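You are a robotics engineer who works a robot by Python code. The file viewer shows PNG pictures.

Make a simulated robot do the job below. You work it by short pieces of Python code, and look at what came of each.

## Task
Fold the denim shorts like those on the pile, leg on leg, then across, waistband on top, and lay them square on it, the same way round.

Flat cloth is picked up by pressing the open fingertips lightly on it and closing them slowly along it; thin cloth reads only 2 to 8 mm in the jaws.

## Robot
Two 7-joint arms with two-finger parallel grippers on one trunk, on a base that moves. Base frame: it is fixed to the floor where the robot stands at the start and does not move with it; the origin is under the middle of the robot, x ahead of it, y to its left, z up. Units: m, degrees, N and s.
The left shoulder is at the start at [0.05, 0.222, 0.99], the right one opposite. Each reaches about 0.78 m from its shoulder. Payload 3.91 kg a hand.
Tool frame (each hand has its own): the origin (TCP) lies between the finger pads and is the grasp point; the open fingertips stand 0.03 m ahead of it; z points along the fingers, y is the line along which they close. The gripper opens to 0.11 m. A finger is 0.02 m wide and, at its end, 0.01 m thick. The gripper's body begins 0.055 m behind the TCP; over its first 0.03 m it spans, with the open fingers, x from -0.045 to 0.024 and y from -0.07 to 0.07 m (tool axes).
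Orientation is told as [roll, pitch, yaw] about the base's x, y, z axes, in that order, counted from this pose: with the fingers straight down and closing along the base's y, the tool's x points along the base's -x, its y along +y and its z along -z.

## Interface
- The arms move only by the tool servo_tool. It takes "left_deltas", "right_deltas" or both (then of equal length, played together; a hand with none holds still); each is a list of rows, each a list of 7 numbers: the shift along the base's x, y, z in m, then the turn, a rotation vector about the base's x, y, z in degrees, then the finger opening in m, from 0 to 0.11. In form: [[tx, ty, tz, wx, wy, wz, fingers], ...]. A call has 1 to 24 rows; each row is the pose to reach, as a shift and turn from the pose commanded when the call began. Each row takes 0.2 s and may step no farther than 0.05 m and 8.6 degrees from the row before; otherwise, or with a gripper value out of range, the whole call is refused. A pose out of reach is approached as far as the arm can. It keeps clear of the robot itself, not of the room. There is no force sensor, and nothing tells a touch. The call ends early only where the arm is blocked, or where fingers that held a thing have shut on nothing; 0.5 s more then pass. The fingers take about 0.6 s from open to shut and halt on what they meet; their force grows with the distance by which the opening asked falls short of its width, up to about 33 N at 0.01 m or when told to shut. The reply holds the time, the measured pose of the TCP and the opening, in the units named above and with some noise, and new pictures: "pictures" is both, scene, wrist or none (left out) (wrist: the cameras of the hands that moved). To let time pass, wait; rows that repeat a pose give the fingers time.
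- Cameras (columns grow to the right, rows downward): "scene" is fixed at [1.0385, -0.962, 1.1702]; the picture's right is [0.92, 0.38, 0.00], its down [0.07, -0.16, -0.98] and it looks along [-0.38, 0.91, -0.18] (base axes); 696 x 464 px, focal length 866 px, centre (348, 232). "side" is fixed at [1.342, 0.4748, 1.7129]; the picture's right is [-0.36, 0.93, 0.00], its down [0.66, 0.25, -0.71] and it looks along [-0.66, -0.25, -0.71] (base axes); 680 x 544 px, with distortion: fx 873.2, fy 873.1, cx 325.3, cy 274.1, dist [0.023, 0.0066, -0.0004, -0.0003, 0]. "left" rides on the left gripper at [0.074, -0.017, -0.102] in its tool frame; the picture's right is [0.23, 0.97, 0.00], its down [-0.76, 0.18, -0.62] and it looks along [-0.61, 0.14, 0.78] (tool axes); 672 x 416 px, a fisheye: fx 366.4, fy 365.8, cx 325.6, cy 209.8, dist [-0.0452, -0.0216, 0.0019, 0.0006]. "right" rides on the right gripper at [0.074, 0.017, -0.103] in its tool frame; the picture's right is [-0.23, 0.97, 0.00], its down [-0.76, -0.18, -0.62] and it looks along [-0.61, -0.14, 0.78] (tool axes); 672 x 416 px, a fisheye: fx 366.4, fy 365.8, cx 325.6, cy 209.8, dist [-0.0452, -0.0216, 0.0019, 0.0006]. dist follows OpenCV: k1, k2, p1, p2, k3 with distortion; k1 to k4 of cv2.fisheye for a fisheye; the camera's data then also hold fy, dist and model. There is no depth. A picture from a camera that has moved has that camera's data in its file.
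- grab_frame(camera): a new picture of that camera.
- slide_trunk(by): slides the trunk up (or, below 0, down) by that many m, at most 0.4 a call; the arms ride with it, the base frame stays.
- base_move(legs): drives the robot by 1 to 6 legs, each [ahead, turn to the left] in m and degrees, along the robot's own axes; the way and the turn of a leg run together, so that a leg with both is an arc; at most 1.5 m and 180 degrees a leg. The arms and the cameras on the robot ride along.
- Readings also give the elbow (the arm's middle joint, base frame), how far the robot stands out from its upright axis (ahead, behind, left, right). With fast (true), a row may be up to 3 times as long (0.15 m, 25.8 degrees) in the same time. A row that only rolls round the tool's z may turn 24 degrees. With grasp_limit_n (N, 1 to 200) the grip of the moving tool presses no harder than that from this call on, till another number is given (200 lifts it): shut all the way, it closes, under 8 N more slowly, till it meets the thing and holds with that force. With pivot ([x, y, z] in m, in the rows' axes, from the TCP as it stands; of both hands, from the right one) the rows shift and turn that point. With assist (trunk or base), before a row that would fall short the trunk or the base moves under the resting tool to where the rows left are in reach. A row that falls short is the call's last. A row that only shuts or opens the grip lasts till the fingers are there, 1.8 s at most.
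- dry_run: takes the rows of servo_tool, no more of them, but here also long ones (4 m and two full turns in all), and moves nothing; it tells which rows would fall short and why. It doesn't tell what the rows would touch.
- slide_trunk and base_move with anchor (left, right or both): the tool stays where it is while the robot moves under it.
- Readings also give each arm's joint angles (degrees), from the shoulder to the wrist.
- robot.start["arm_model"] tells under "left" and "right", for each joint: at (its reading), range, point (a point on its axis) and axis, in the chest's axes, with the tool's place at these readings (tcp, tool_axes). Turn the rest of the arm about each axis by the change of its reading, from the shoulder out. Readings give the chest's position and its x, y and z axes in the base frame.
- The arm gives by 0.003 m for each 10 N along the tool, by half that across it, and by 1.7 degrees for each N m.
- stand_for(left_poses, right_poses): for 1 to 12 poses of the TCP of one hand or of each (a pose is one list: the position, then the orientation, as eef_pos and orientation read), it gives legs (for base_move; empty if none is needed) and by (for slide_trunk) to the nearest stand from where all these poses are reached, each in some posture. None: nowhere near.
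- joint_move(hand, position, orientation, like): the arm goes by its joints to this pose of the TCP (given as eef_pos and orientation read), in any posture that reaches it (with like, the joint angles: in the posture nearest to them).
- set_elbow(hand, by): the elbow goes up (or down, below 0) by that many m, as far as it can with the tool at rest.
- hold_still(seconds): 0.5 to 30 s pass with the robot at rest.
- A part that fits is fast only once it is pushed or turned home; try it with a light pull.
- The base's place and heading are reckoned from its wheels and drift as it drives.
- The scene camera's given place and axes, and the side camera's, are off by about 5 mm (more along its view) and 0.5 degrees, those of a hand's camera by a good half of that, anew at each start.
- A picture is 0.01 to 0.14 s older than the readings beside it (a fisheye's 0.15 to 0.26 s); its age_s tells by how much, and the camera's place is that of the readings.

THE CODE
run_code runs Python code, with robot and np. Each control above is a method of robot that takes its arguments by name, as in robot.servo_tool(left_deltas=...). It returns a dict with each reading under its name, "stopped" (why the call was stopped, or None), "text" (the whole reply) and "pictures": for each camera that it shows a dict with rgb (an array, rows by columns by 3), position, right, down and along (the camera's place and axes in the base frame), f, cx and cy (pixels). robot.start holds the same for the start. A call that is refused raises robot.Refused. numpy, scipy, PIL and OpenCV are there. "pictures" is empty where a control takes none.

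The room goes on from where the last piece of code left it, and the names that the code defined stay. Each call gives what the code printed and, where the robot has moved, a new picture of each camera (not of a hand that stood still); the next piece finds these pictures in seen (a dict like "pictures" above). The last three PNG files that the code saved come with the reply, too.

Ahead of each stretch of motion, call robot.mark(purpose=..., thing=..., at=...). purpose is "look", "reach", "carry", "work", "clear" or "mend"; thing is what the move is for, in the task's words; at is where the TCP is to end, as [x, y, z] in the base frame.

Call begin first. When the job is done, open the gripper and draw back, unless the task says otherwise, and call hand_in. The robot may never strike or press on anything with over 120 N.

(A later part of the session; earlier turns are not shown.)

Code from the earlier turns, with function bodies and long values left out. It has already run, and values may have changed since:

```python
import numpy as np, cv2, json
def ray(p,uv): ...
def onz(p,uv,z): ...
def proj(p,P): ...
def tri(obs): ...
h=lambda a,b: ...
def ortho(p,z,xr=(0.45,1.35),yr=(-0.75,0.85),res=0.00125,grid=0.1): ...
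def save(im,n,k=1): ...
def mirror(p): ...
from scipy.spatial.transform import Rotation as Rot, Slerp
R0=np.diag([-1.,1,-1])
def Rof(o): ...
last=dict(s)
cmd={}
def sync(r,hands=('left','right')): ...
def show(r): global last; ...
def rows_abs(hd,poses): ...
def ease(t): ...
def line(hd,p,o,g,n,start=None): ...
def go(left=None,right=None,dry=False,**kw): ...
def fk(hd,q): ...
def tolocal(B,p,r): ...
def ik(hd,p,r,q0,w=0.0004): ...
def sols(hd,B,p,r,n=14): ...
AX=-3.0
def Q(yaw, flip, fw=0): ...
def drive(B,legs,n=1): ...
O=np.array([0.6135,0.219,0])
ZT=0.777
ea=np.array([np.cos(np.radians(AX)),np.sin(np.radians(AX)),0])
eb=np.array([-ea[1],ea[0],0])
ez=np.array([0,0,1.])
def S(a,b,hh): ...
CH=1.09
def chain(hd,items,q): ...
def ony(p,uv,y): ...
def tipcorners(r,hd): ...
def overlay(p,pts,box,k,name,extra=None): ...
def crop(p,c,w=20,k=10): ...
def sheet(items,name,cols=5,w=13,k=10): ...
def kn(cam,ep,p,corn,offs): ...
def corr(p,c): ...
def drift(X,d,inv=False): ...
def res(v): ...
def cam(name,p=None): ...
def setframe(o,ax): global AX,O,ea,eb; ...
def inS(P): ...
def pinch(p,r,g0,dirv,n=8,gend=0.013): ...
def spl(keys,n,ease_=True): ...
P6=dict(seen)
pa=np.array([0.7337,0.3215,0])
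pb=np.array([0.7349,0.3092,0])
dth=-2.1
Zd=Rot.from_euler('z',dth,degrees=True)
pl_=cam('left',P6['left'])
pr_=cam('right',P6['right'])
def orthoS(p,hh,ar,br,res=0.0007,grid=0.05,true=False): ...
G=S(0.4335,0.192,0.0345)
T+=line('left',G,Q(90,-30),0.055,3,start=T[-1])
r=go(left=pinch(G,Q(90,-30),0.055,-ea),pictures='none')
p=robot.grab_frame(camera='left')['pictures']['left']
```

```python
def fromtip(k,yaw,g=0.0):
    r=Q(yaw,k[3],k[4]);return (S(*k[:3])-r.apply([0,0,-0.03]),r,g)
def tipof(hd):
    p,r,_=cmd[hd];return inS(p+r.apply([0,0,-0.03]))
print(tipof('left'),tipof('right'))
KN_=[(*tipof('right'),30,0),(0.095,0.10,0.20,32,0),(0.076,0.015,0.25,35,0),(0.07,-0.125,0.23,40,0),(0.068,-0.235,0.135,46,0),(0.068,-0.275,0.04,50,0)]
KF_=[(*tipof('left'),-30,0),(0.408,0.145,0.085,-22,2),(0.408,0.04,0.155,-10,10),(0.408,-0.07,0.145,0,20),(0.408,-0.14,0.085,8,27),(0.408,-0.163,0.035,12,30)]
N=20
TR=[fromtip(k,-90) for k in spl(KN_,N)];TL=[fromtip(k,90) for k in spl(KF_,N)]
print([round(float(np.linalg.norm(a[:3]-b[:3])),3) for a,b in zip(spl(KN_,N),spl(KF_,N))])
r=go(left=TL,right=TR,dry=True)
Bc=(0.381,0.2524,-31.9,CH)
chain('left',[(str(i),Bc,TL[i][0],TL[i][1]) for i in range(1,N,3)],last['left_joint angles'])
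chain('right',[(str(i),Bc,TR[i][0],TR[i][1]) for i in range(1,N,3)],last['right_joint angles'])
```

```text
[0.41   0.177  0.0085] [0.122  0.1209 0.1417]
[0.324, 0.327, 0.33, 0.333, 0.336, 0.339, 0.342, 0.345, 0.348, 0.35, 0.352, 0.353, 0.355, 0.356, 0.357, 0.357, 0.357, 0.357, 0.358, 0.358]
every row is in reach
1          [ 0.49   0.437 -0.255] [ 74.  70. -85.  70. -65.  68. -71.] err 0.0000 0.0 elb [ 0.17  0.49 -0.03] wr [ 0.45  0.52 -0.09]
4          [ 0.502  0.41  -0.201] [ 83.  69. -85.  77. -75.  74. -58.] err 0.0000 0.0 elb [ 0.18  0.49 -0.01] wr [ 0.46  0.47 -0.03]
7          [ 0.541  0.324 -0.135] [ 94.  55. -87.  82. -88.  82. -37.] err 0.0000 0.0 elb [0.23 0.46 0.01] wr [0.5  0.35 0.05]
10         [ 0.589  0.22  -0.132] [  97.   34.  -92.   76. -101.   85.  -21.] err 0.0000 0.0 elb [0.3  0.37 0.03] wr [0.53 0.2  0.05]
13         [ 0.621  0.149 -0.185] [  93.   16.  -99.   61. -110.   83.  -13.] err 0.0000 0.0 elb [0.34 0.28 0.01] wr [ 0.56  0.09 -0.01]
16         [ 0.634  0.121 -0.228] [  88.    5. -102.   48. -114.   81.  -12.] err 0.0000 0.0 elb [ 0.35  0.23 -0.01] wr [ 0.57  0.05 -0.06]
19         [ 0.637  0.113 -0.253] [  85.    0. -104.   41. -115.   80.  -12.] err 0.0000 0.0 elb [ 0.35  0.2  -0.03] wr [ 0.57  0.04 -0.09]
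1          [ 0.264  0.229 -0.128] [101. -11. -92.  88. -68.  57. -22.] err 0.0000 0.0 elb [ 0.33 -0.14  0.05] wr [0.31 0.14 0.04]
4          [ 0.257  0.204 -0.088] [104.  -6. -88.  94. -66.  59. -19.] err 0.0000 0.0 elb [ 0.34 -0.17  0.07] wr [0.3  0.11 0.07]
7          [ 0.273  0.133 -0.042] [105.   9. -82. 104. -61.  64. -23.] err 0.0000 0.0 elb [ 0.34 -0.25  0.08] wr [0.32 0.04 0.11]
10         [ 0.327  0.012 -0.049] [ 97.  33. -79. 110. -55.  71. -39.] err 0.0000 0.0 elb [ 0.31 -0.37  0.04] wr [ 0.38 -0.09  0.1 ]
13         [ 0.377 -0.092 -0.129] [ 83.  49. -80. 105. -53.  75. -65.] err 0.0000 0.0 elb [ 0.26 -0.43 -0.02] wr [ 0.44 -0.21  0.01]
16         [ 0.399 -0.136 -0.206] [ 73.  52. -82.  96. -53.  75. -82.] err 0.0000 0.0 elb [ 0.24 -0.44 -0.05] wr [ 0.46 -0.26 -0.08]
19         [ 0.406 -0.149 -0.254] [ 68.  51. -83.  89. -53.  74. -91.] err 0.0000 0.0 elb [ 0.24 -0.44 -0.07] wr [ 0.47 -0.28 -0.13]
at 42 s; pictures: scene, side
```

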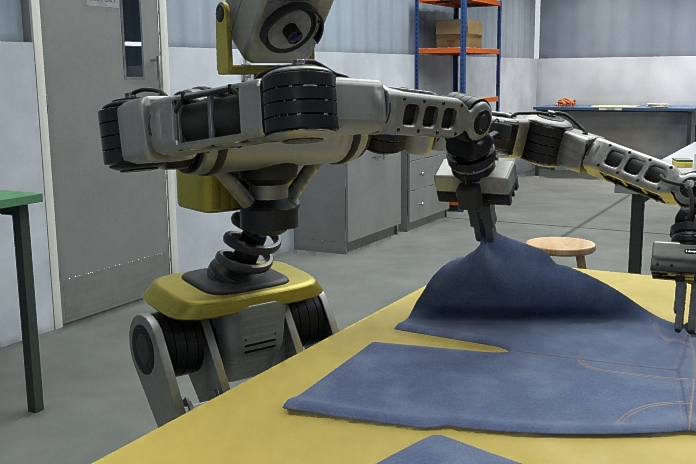

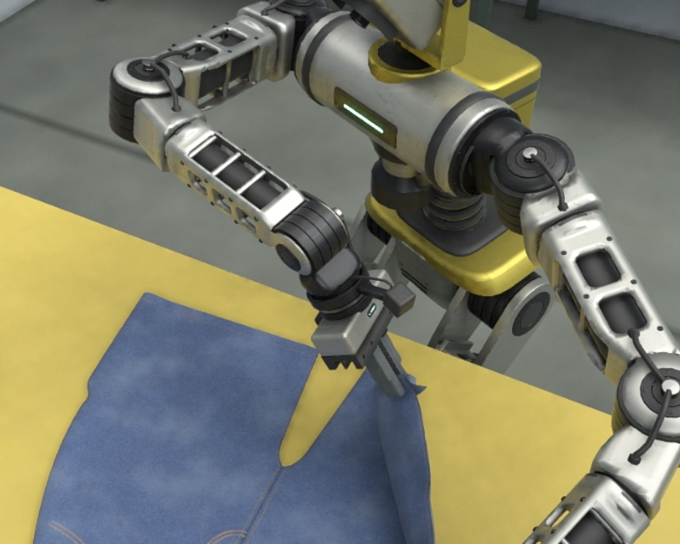

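```python
KN_=[(*tipof('right'),30,0),(0.095,0.10,0.20,32,0),(0.077,0.015,0.25,35,0),(0.072,-0.125,0.23,40,0),(0.07,-0.232,0.135,46,0),(0.07,-0.268,0.04,50,0)]
KF_=[(*tipof('left'),-30,0),(0.407,0.145,0.085,-22,2),(0.406,0.04,0.155,-8,10),(0.405,-0.07,0.145,5,20),(0.405,-0.138,0.085,15,27),(0.405,-0.158,0.035,20,29)]
N=22
TR=[fromtip(k,-90) for k in spl(KN_,N)];TL=[fromtip(k,90) for k in spl(KF_,N)]
r=go(left=TL,right=TR,dry=True)
if 'every row is in reach' in r['text']:
    robot.mark(purpose='work',thing='fold the shorts leg on leg',at=[float(x) for x in TR[-1][0]])
    r=go(left=TL,right=TR,pictures='none')
```

```text
every row is in reach
stopped: None t 46.6
left [0.9797, 0.0129, 0.8364] [-30.7, -17.5, 95.2] gap 0.0046 J [82.9, -11.5, -107.7, 19.8, -112.0, 83.0, -20.7] elb [0.742, 0.198, 1.048]
right [0.6491, -0.0816, 0.8365] [-0.1, 49.8, -95.0] gap 0.0066 J [67.4, 50.3, -82.2, 90.1, -53.7, 73.9, -89.1] elb [0.354, -0.247, 1.013]
base [0.3821, 0.2555, -32.2] chest [0.3812, 0.2526, 1.0892] [-0.332, 0.15]
at 47 s; pictures: scene, right, left, side
```

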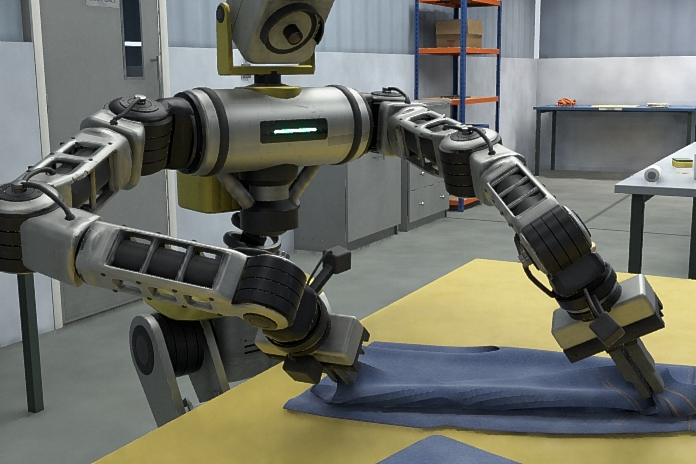

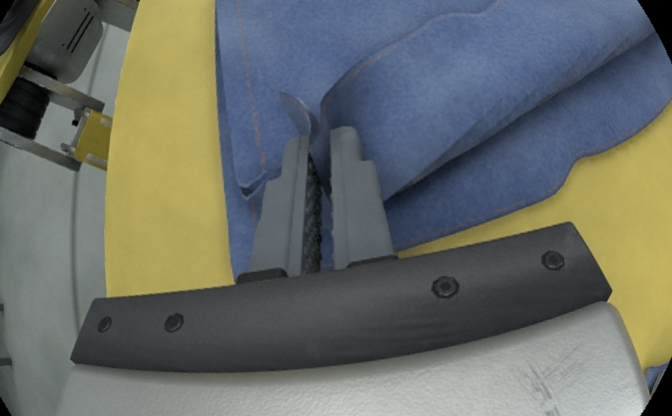

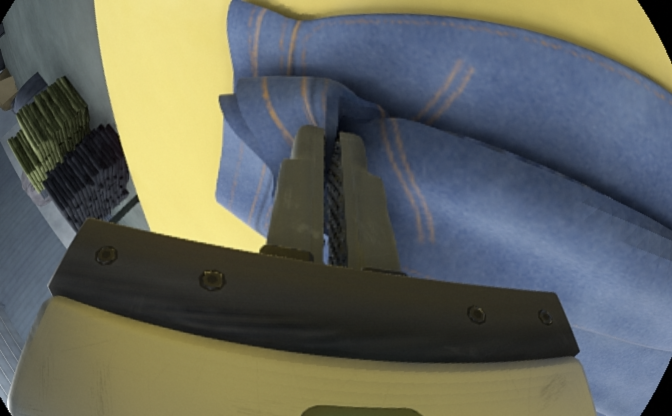

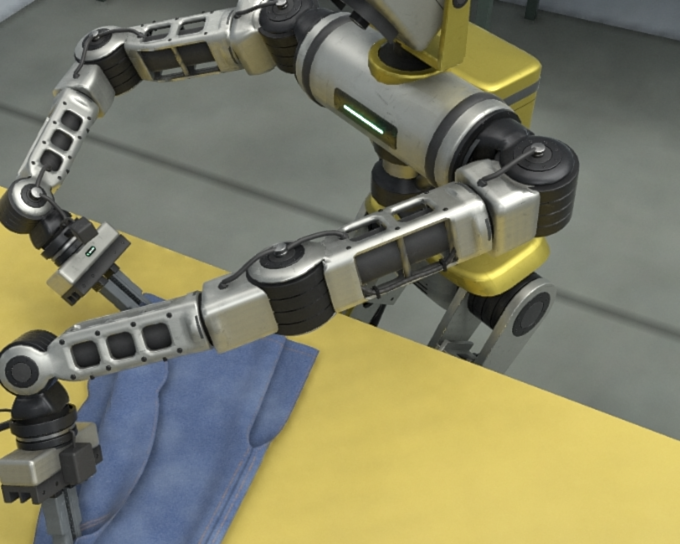

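```python
P7=dict(seen)
a=orthoS(cam('side',P7['side']),0.012,(-0.05,0.52),(-0.38,0.08),true=True)
b=orthoS(cam('right',P7['right']),0.012,(-0.05,0.52),(-0.38,0.08))
save(np.hstack([a,b]),'o1.png')
save(orthoS(cam('left',P7['left']),0.012,(0.1,0.52),(-0.33,0.08)),'o2.png')
save(P7['scene']['rgb'][310:464,270:696],'c1.png',3.3)
```

```text
at 47 s; pictures: o1.png, o2.png, c1.png
```

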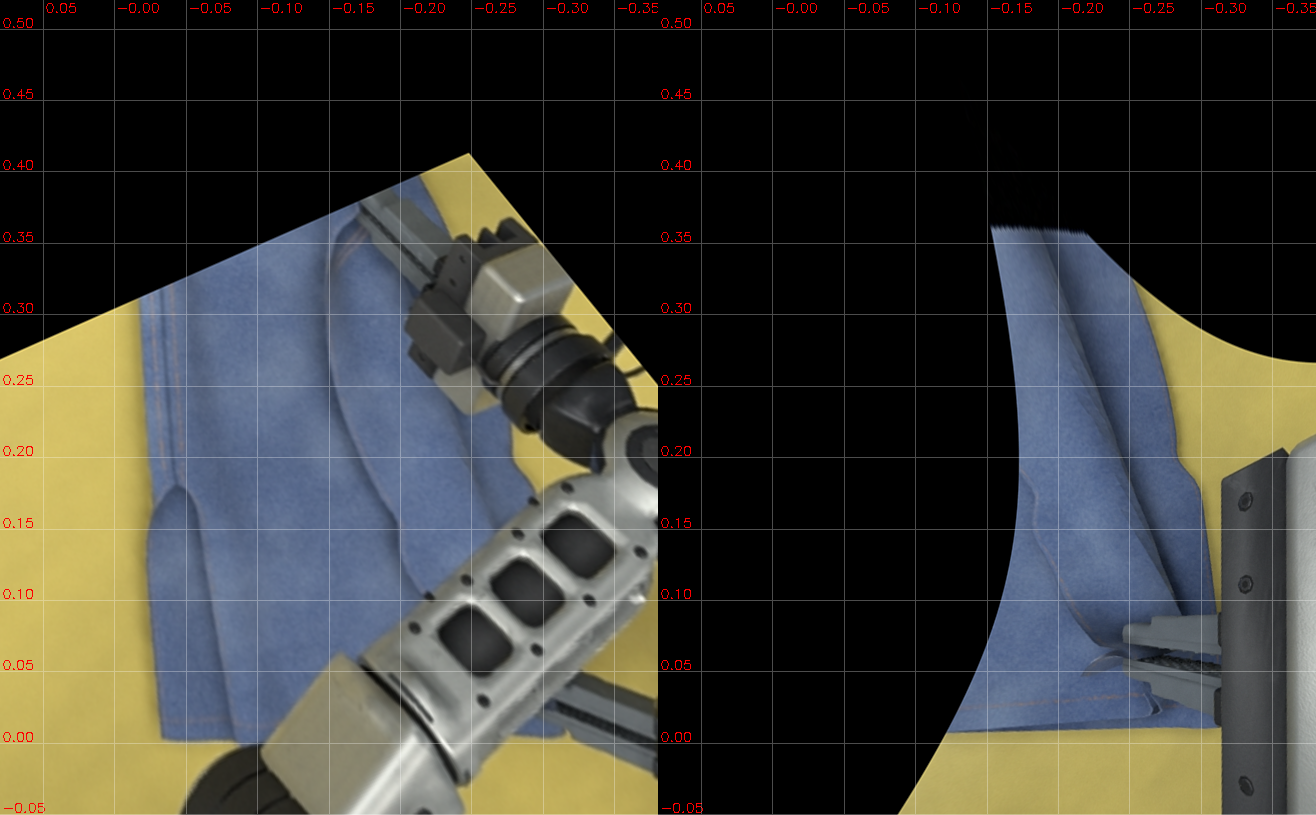

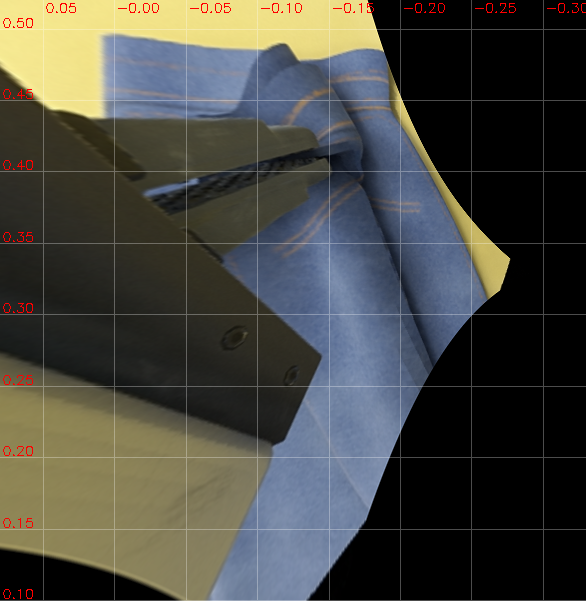

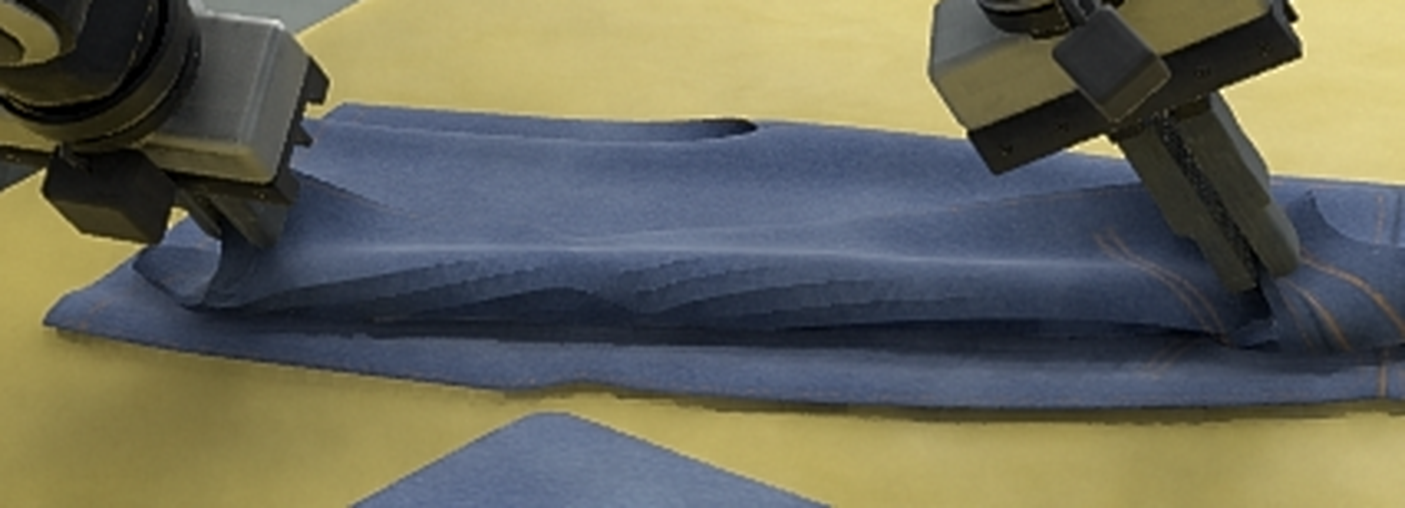

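```python
KN_=[(*tipof('right'),50,0),(0.07,-0.205,0.145,48,0),(0.072,-0.085,0.222,45,0)]
KF_=[(*tipof('left'),20,29),(0.405,-0.122,0.09,19,26),(0.405,-0.06,0.135,18,22)]
N=10
TR=[fromtip(k,-90) for k in spl(KN_,N)];TL=[fromtip(k,90) for k in spl(KF_,N)]
r=go(left=TL,right=TR,dry=True)
if 'every row is in reach' in r['text']:
    robot.mark(purpose='mend',thing='fold the shorts leg on leg',at=[float(x) for x in TR[-1][0]])
    r=go(left=TL,right=TR,pictures='none')
    save(orthoS(cam('side'),0.012,(-0.05,0.42),(-0.38,0.12),true=True),'o1.png')
```

```text
every row is in reach
stopped: None t 50.1
left [0.9912, 0.1112, 0.9384] [-23.0, -16.5, 92.0] gap 0.0046 J [98.3, 19.2, -102.3, 63.6, -104.9, 95.1, -16.5] elb [0.825, 0.331, 1.127]
right [0.6671, 0.1025, 1.0199] [0.2, 44.9, -94.8] gap 0.0066 J [91.1, 33.4, -78.7, 111.9, -56.2, 65.4, -41.6] elb [0.448, -0.225, 1.0991]
base [0.3821, 0.2555, -32.2] chest [0.3813, 0.2522, 1.0901] [-0.332, 0.15]
at 50 s; pictures: scene, right, left, side, o1.png
```

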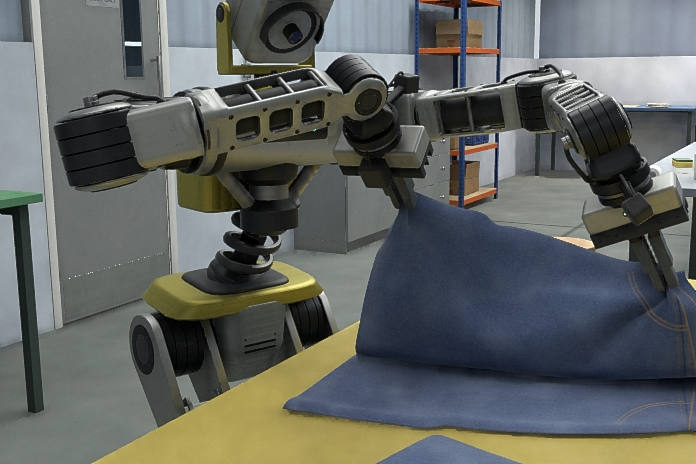

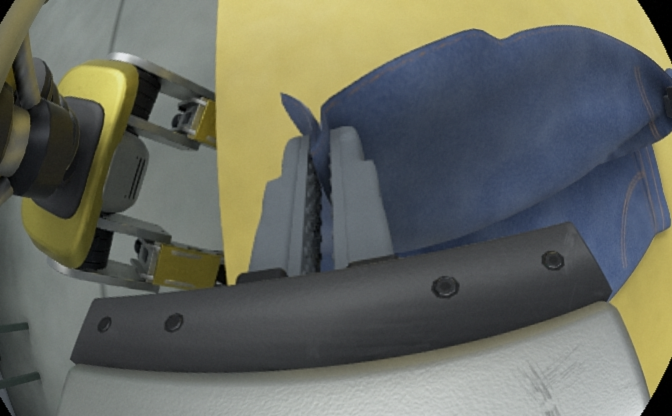

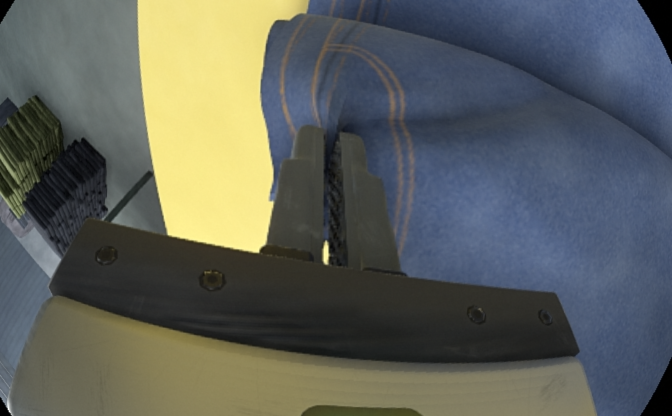

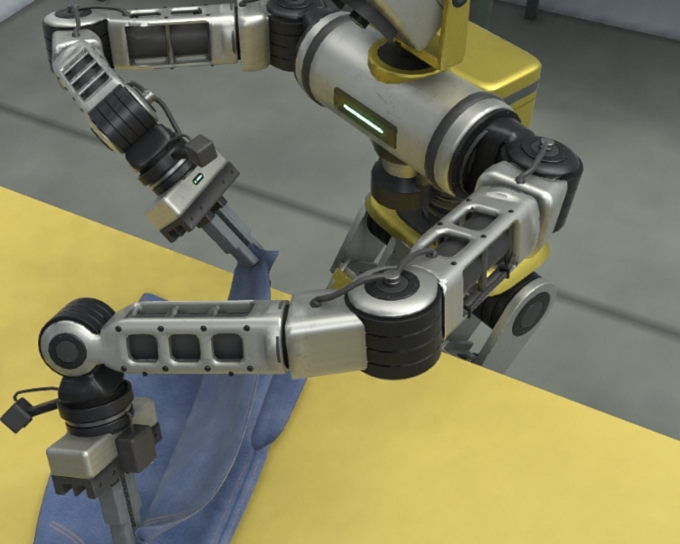

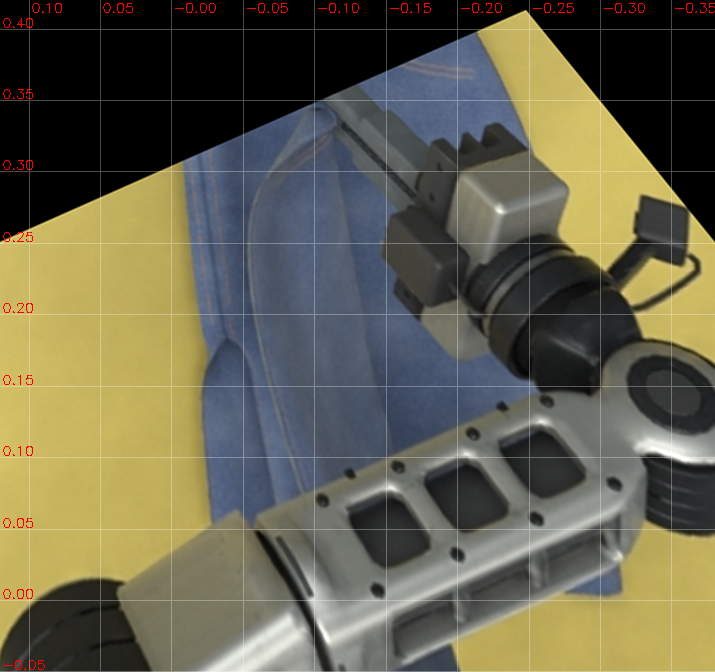

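```python
KN_=[(*tipof('right'),45,0),(0.072,-0.03,0.262,43,0),(0.072,0.005,0.272,42,0)]
KF_=[(*tipof('left'),18,22),(0.405,-0.025,0.157,17,20),(0.405,0.003,0.165,16,19)]
N=6
TR=[fromtip(k,-90) for k in spl(KN_,N)];TL=[fromtip(k,90) for k in spl(KF_,N)]
r=go(left=TL,right=TR,dry=True)
if 'every row is in reach' in r['text']:
    robot.mark(purpose='mend',thing='fold the shorts leg on leg',at=[float(x) for x in TR[-1][0]])
    r=go(left=TL,right=TR,pictures='none')
    save(orthoS(cam('side'),0.012,(-0.05,0.42),(-0.38,0.12),true=True),'o1.png')
```

```text
every row is in reach
stopped: None t 52.7
left [0.9986, 0.1752, 0.9694] [-19.5, -15.0, 90.4] gap 0.0046 J [102.3, 32.0, -100.5, 74.6, -102.0, 97.3, -20.1] elb [0.834, 0.399, 1.143]
right [0.675, 0.1935, 1.0714] [0.2, 42.1, -94.7] gap 0.0066 J [102.1, 17.2, -78.8, 107.5, -56.3, 62.0, -27.2] elb [0.51, -0.171, 1.156]
base [0.3821, 0.2555, -32.2] chest [0.3813, 0.2524, 1.0909] [-0.332, 0.15]
at 53 s; pictures: scene, right, left, side, o1.png
```

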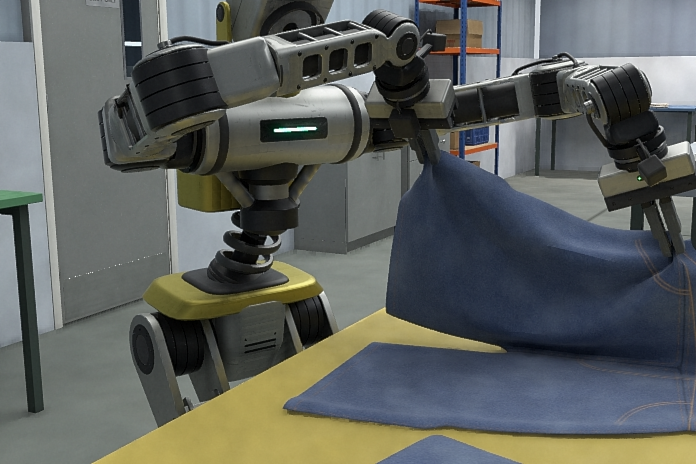

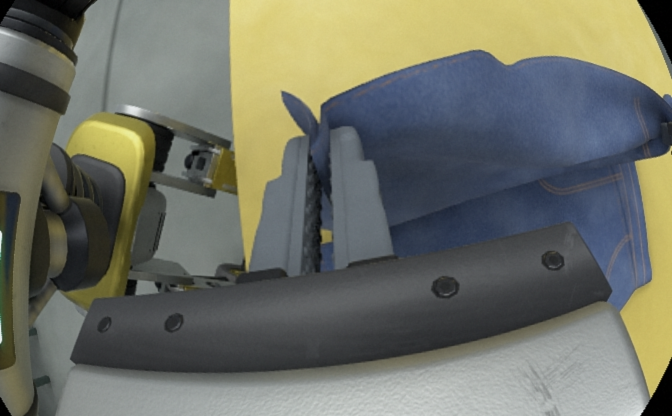

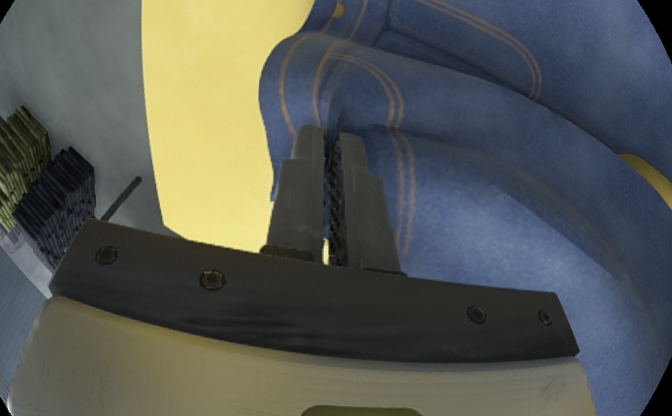

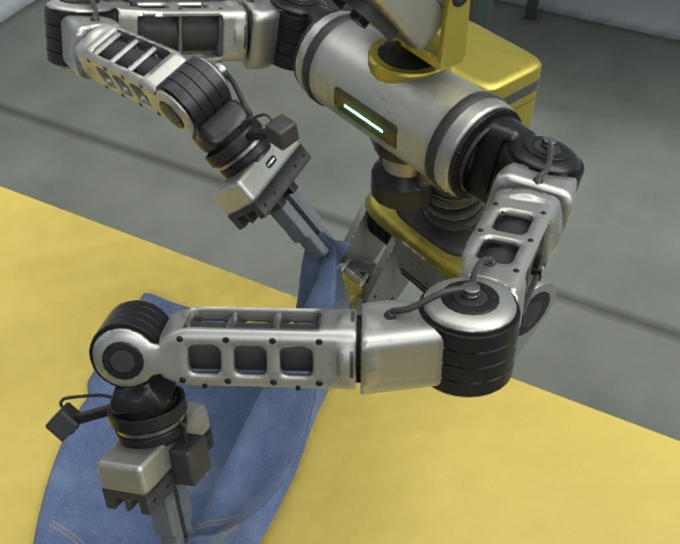

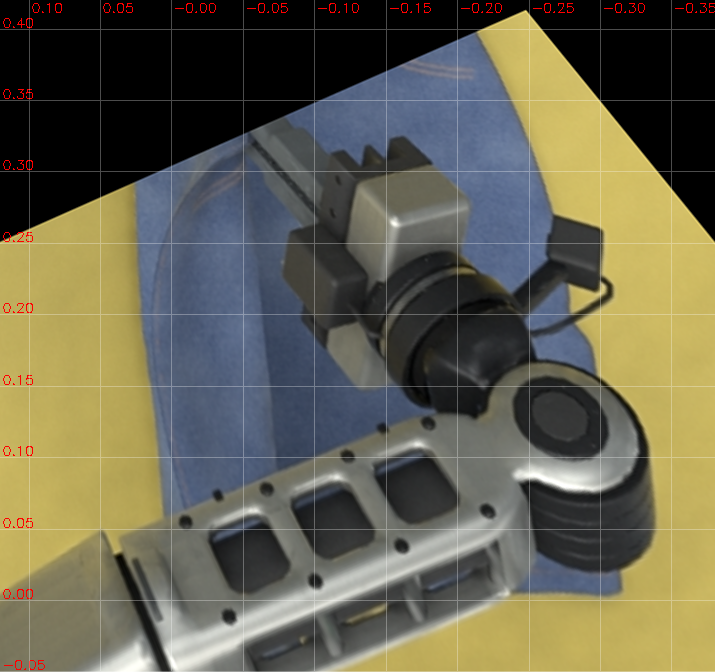

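```python
KN_=[(*tipof('right'),42,0),(0.071,-0.05,0.218,47,0),(0.07,-0.113,0.16,53,0),(0.07,-0.173,0.098,60,0),(0.07,-0.225,0.038,66,0)]
KF_=[(*tipof('left'),16,19),(0.405,-0.032,0.137,18,22),(0.405,-0.07,0.105,20,25),(0.405,-0.105,0.069,22,27),(0.405,-0.135,0.033,24,29)]
N=14
TR=[fromtip(k,-90) for k in spl(KN_,N)];TL=[fromtip(k,90) for k in spl(KF_,N)]
r=go(left=TL,right=TR,dry=True)
if 'every row is in reach' in r['text']:
    robot.mark(purpose='work',thing='fold the shorts leg on leg',at=[float(x) for x in TR[-1][0]])
    r=go(left=TL,right=TR,pictures='none')
    a=orthoS(cam('side'),0.015,(-0.05,0.52),(-0.38,0.08),true=True);b=orthoS(cam('left'),0.015,(-0.05,0.52),(-0.33,0.08))
    save(np.hstack([a,b]),'o1.png')
```

```text
every row is in reach
stopped: None t 58.6
left [0.9823, 0.0343, 0.8345] [-31.3, -20.6, 97.1] gap 0.0046 J [83.4, -7.5, -108.4, 26.5, -113.1, 86.5, -17.7] elb [0.757, 0.213, 1.05]
right [0.6522, -0.0432, 0.8277] [0.0, 65.8, -95.1] gap 0.0066 J [57.4, 46.7, -77.1, 86.1, -43.2, 73.6, -96.8] elb [0.357, -0.234, 0.976]
base [0.3821, 0.2555, -32.2] chest [0.3812, 0.2526, 1.0897] [-0.332, 0.15]
at 59 s; pictures: scene, right, left, side, o1.png
```

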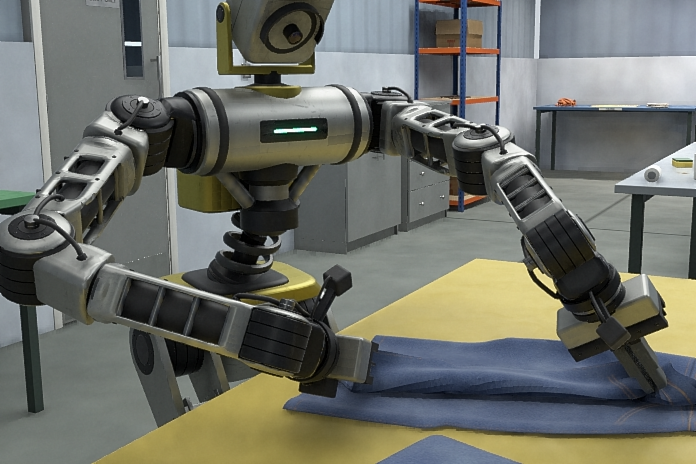

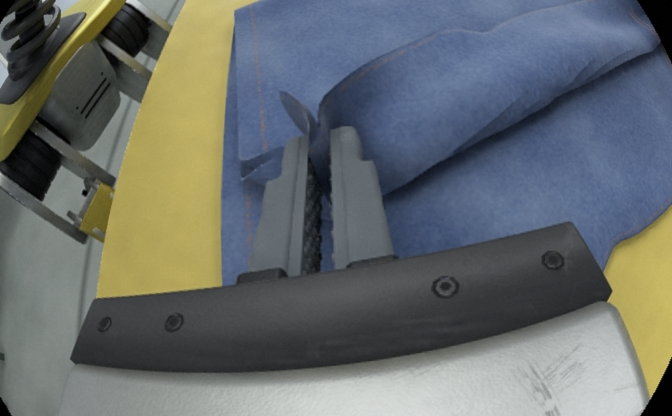

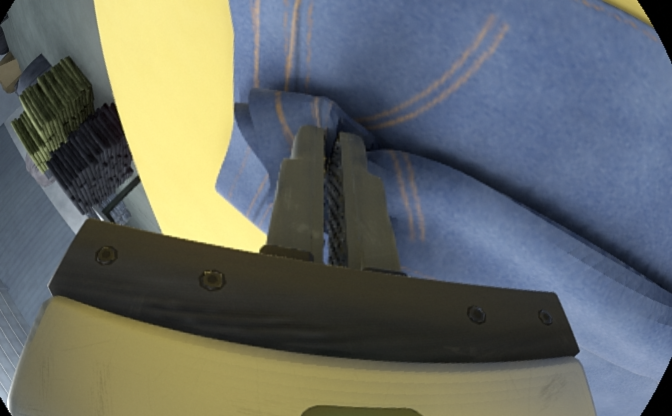

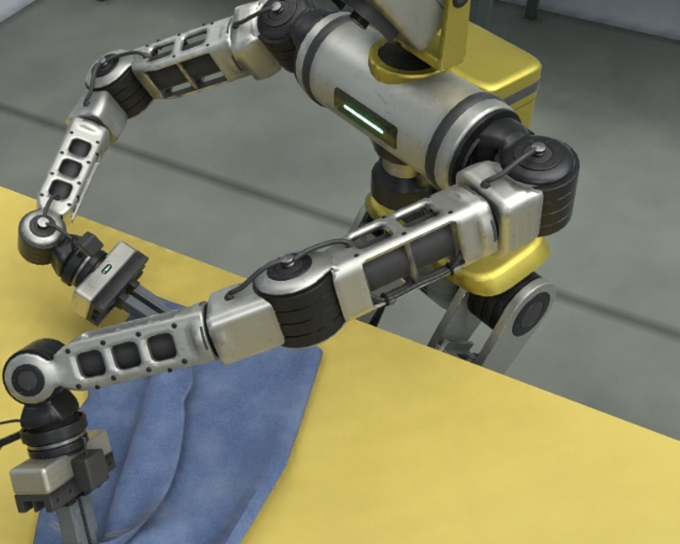

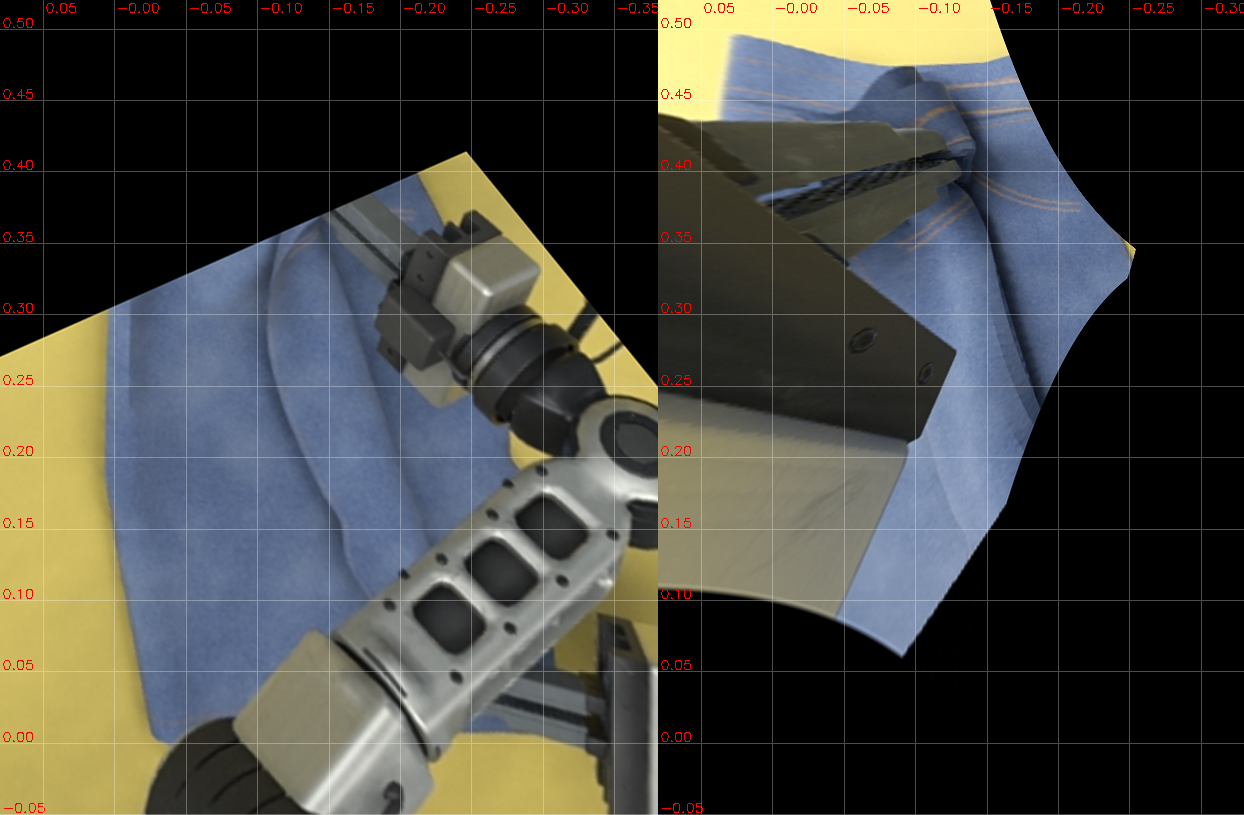

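```python
TR=line('right',*fromtip((0.07,-0.233,0.032,66,0),-90),3);TL=line('left',*fromtip((0.405,-0.148,0.03,24,29),90),3)
def release(st,sign,g1,n):
    p,r,_=st;ax=(r.as_matrix()@R0)[:,1]
    if ax@ea*sign<0: ax=-ax
    return [(p+ax*(g-0.006)/2,r,g) for g in np.linspace(0.006,g1,n+1)[1:]]
TR+=release(TR[-1],-1,0.05,3);TL+=release(TL[-1],1,0.05,3)
TR+=[TR[-1]];TL+=[TL[-1]]
TR+=line('right',S(0.04,-0.32,0.14),Q(-90,45),0.05,6,start=TR[-1]);TL+=line('left',S(0.37,-0.16,0.17),Q(90,15,29),0.05,6,start=TL[-1])
r=go(left=TL,right=TR,dry=True)
if 'every row is in reach' in r['text']:
    robot.mark(purpose='clear',thing='denim shorts',at=[float(x) for x in TR[-1][0]])
    r=go(left=TL,right=TR,pictures='none')
    a=orthoS(cam('side'),0.015,(-0.05,0.52),(-0.38,0.08),true=True);b=orthoS(cam('left'),0.015,(-0.05,0.52),(-0.38,0.08))
    save(np.hstack([a,b]),'o1.png')
```

```text
left hand would fall short: row 4, 5, 6, 7, 8 (row 4: joint 5 at its end (1 is at the shoulder); short by 0.008 m and 1.0 degrees; another posture of the arm reaches the last pose; with assist the robot looks for a place from which the rows are in reach)
at 59 s; pictures: scene, side
```

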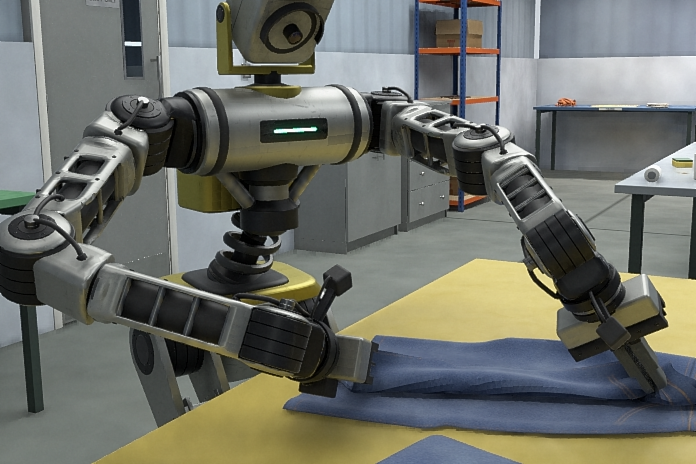

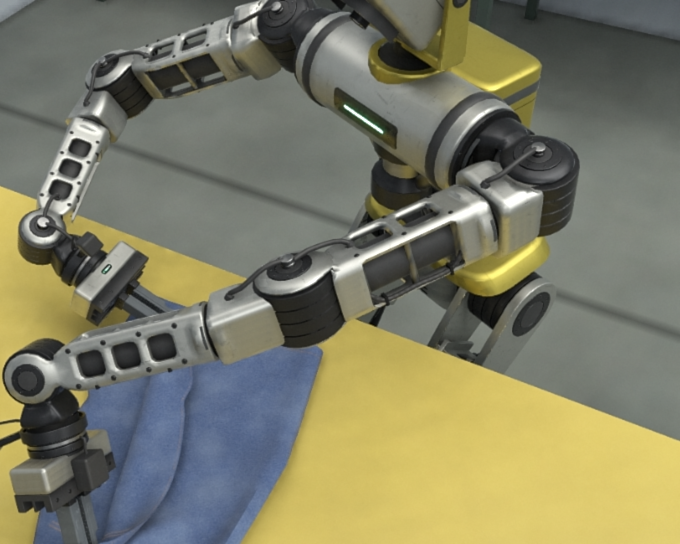

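```python
TR=line('right',*fromtip((0.07,-0.233,0.032,66,0),-90),3);TL=line('left',*fromtip((0.405,-0.148,0.03,15,32),90),3)
TR+=release(TR[-1],-1,0.05,3);TL+=release(TL[-1],1,0.05,3)
TR+=[TR[-1]];TL+=[TL[-1]]
TR+=line('right',S(0.04,-0.32,0.14),Q(-90,45),0.05,6,start=TR[-1]);TL+=line('left',S(0.36,-0.16,0.17),Q(90,10,30),0.05,6,start=TL[-1])
r=go(left=TL,right=TR,dry=True)
if 'every row is in reach' in r['text']:
    robot.mark(purpose='clear',thing='denim shorts',at=[float(x) for x in TR[-1][0]])
    r=go(left=TL,right=TR,pictures='none')
    a=orthoS(cam('side'),0.015,(-0.05,0.52),(-0.38,0.08),true=True);b=orthoS(cam('left'),0.015,(-0.05,0.52),(-0.38,0.08))
    save(np.hstack([a,b]),'o1.png')
```

```text
every row is in reach
stopped: None t 61.7
left [0.949, 0.0234, 0.9472] [-30.4, -8.6, 90.2] gap 0.0504 J [98.5, 9.1, -101.3, 63.0, -109.1, 90.4, -6.5] elb [0.806, 0.283, 1.13]
right [0.6163, -0.1089, 0.9175] [0.0, 44.7, -95.0] gap 0.0504 J [74.9, 59.2, -77.2, 99.1, -53.6, 82.2, -80.6] elb [0.316, -0.258, 1.05]
base [0.3821, 0.2555, -32.2] chest [0.3812, 0.2522, 1.0896] [-0.332, 0.15]
at 62 s; pictures: scene, right, left, side, o1.png
```

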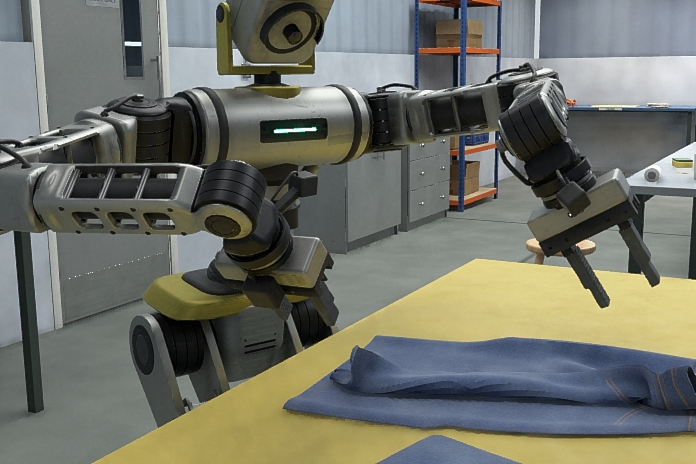

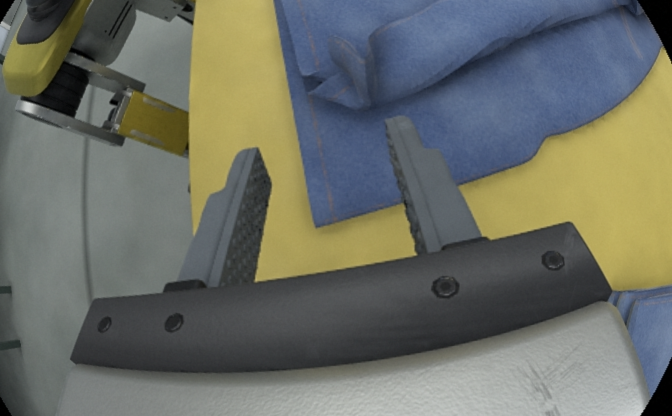

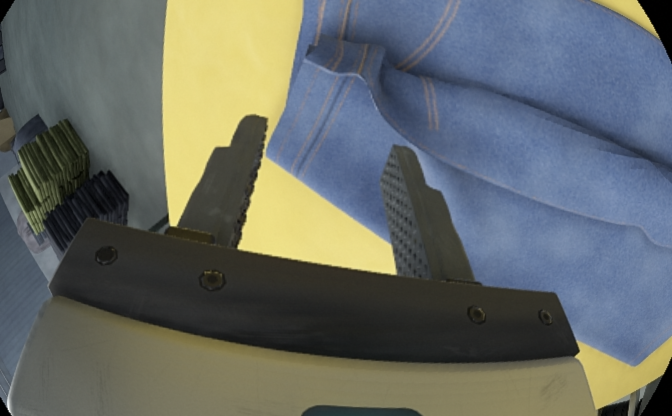

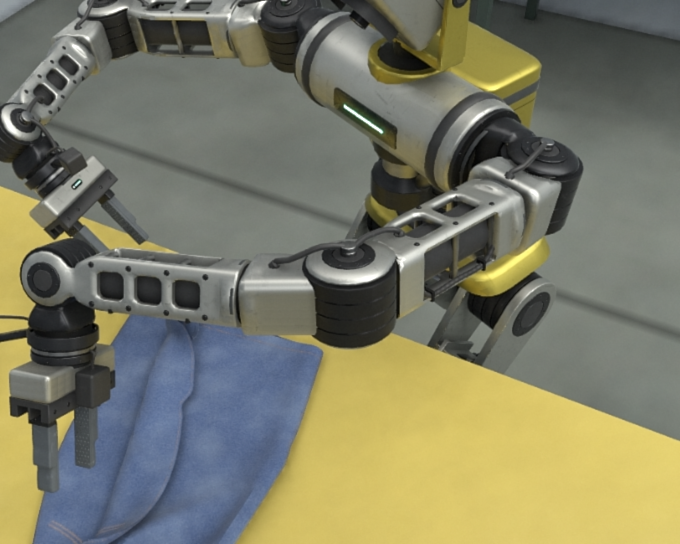

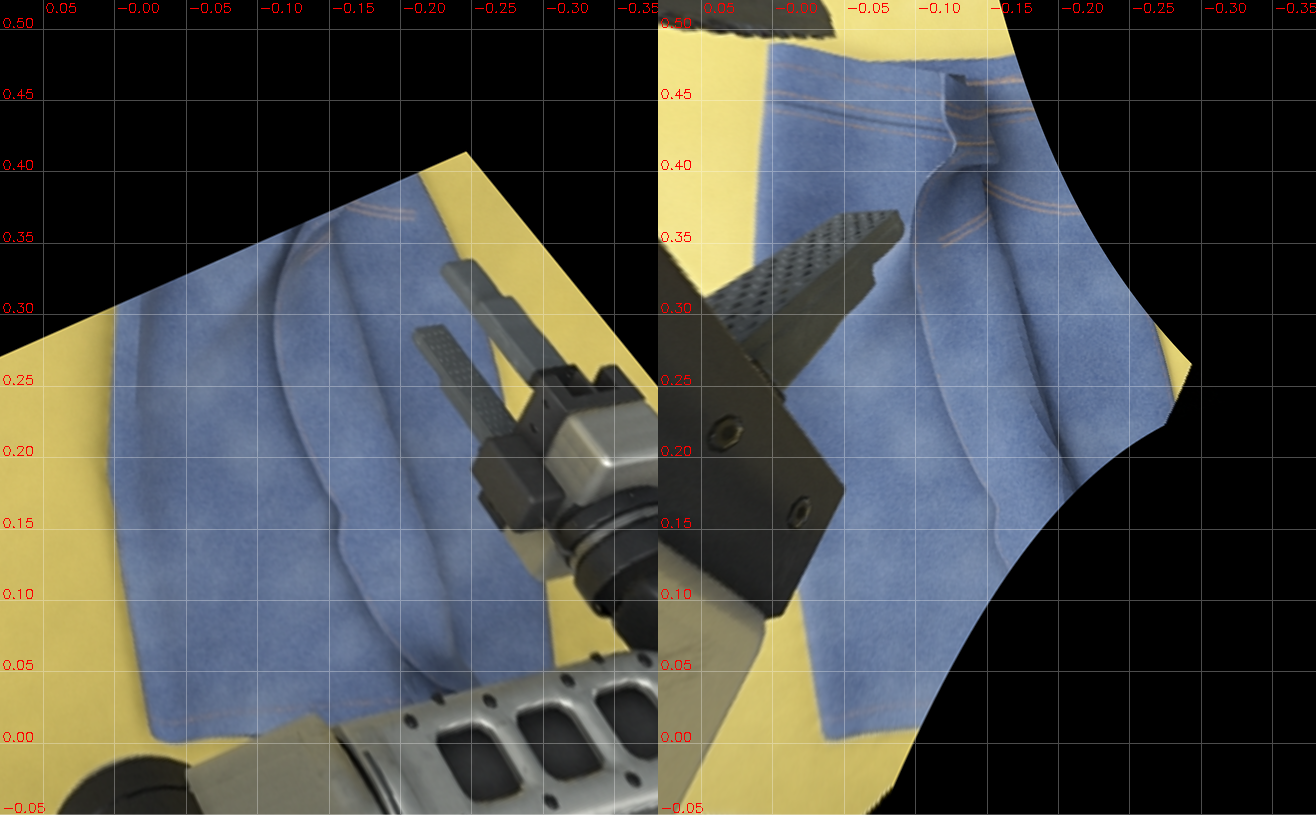

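```python
P8=dict(seen);cs,cl,cr,cc=[cam(n,P8[n]) for n in('side','left','right','scene')]
X,e=tri([(cs,(183,404)),(cl,(641,226)),(cr,(489,19))]);print('notch on flap',inS(X),e)
X,e=tri([(cc,(356,346)),(cr,(333,39))]);print('hem corner',inS(X),e)
def Q2(yaw,flip,rot,fw=0): return Rot.from_euler('z',rot,degrees=True)*Q(yaw,flip,fw)
def lowtip(a,b,hh,yaw,flip,rot,g):
    r=Q2(yaw,flip,rot);return (S(a,b,hh+0.01*abs(np.sin(np.radians(flip))))-r.apply([0,0,-0.03]),r,g)
H=0.0145
L1=lowtip(0.385,-0.062,0.06,90,-25,17,0.11);L2=lowtip(0.385,-0.064,H+0.001,90,-25,17,0.11);L3=lowtip(0.385,-0.25,H,90,-35,17,0.11)
R1=lowtip(0.105,-0.13,0.065,-90,0,17,0.11);R2=lowtip(0.105,-0.135,H+0.001,-90,0,17,0.11);R3=lowtip(0.105,-0.325,H,-90,0,17,0.11)
TL=line('left',*L1,8);TL+=line('left',*L2,3,start=L1)
TR=line('right',*R1,8);TR+=line('right',*R2,3,start=R1)
TL2=line('left',*L3,12,start=L2);TR2=line('right',*R3,12,start=R2)
r=go(left=TL+TL2,right=TR+TR2,dry=True)
```

```text
notch on flap [ 0.174  -0.1621  0.0134] [0.0112, 0.0084, 0.0169]
hem corner [ 0.0539 -0.1976  0.0518] [0.0049, 0.0049]
every row is in reach
at 62 s; pictures: scene, side
```

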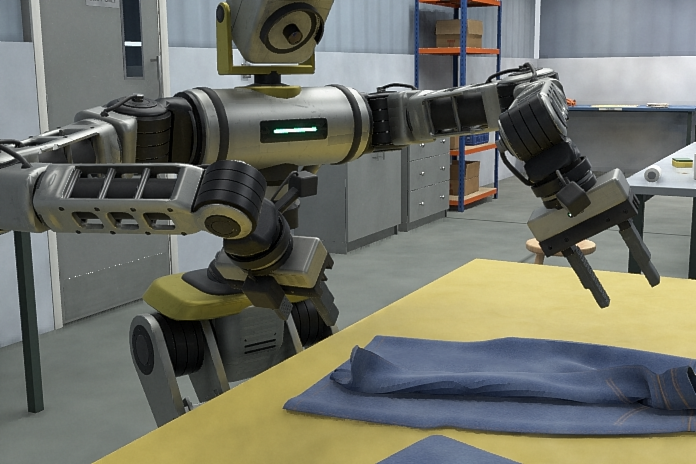

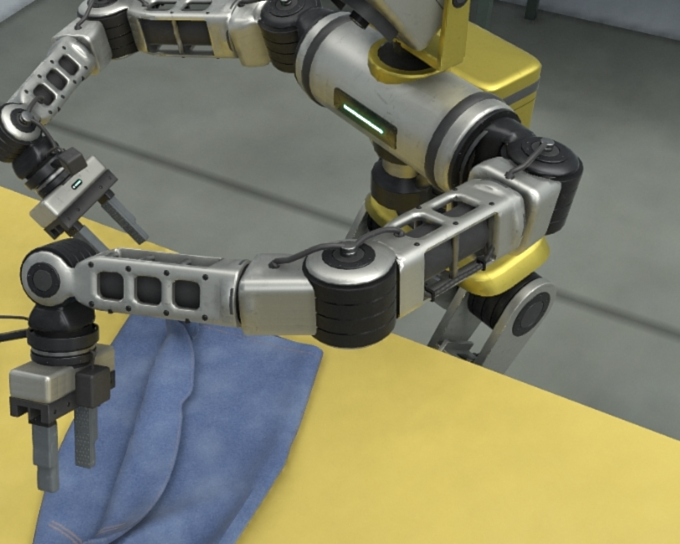

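```python
robot.mark(purpose='mend',thing='rolled edge of the denim shorts',at=[float(x) for x in R3[0]])
r=go(left=TL,right=TR,pictures='none');print(r['left_eef_pos']-cmd['left'][0],r['right_eef_pos']-cmd['right'][0])
```

```text
stopped: None t 64.4
left [0.9797, 0.1296, 0.8236] [0.1, 25.0, 102.2] gap 0.11 J [76.7, 44.1, -87.0, 78.3, -92.3, 57.5, -13.5] elb [0.831, 0.461, 1.039]
right [0.6972, 0.0706, 0.8227] [-0.1, 0.0, -78.0] gap 0.11 J [84.2, 13.3, -98.5, 101.8, -97.5, 81.6, -44.4] elb [0.528, -0.159, 1.057]
base [0.3821, 0.2555, -32.2] chest [0.3811, 0.2525, 1.0902] [-0.332, 0.15]
[-0.0003 -0.0001 -0.0003] [-0.0004  0.      0.0002]
at 64 s; pictures: scene, right, left, side
```

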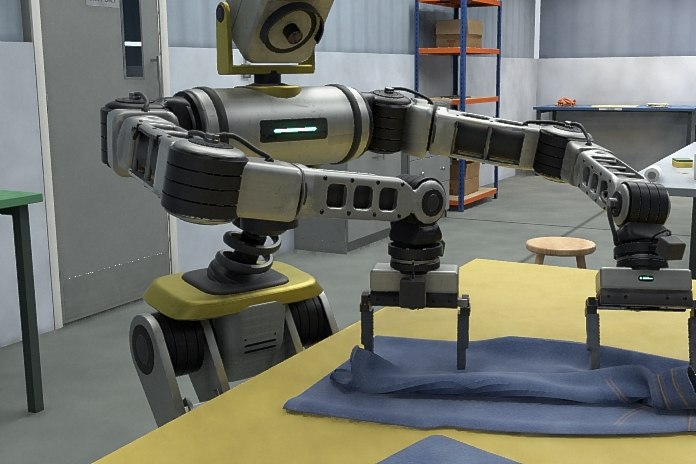

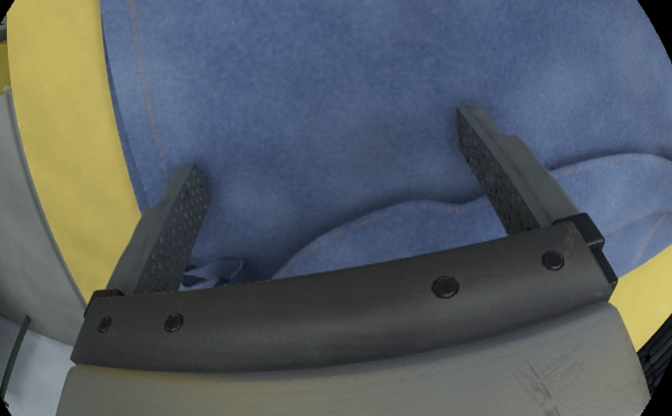

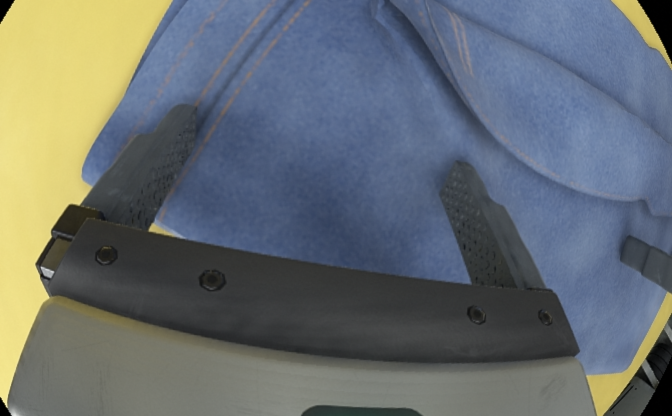

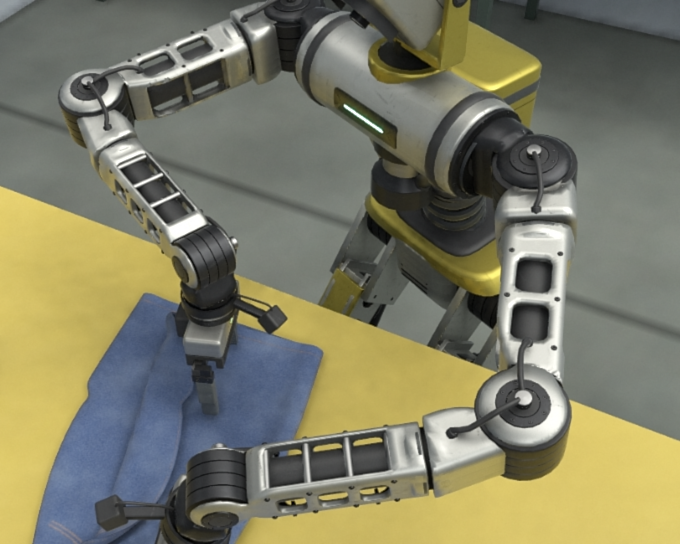

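```python
r=go(left=TL2[:7],right=TR2[:7],pictures='none');print(r['left_eef_pos']-cmd['left'][0],r['right_eef_pos']-cmd['right'][0]);print(tipof('left'),tipof('right'))
```

```text
stopped: None t 66.3
left [0.9695, 0.0198, 0.8226] [0.0, 31.2, 102.1] gap 0.11 J [77.0, 27.4, -87.6, 64.6, -93.2, 51.1, -10.9] elb [0.83, 0.375, 1.029]
right [0.6879, -0.0446, 0.8222] [0.0, 0.1, -78.1] gap 0.11 J [85.2, 30.4, -98.8, 102.4, -96.4, 80.0, -60.9] elb [0.461, -0.216, 1.064]
base [0.3821, 0.2555, -32.2] chest [0.3813, 0.2526, 1.0895] [-0.332, 0.15]
[-0.0002 -0.0002 -0.    ] [ 0.0002 -0.0004  0.0003]
[ 0.385  -0.1768  0.0199] [ 0.105  -0.2502  0.0149]
at 66 s; pictures: scene, right, left, side
```

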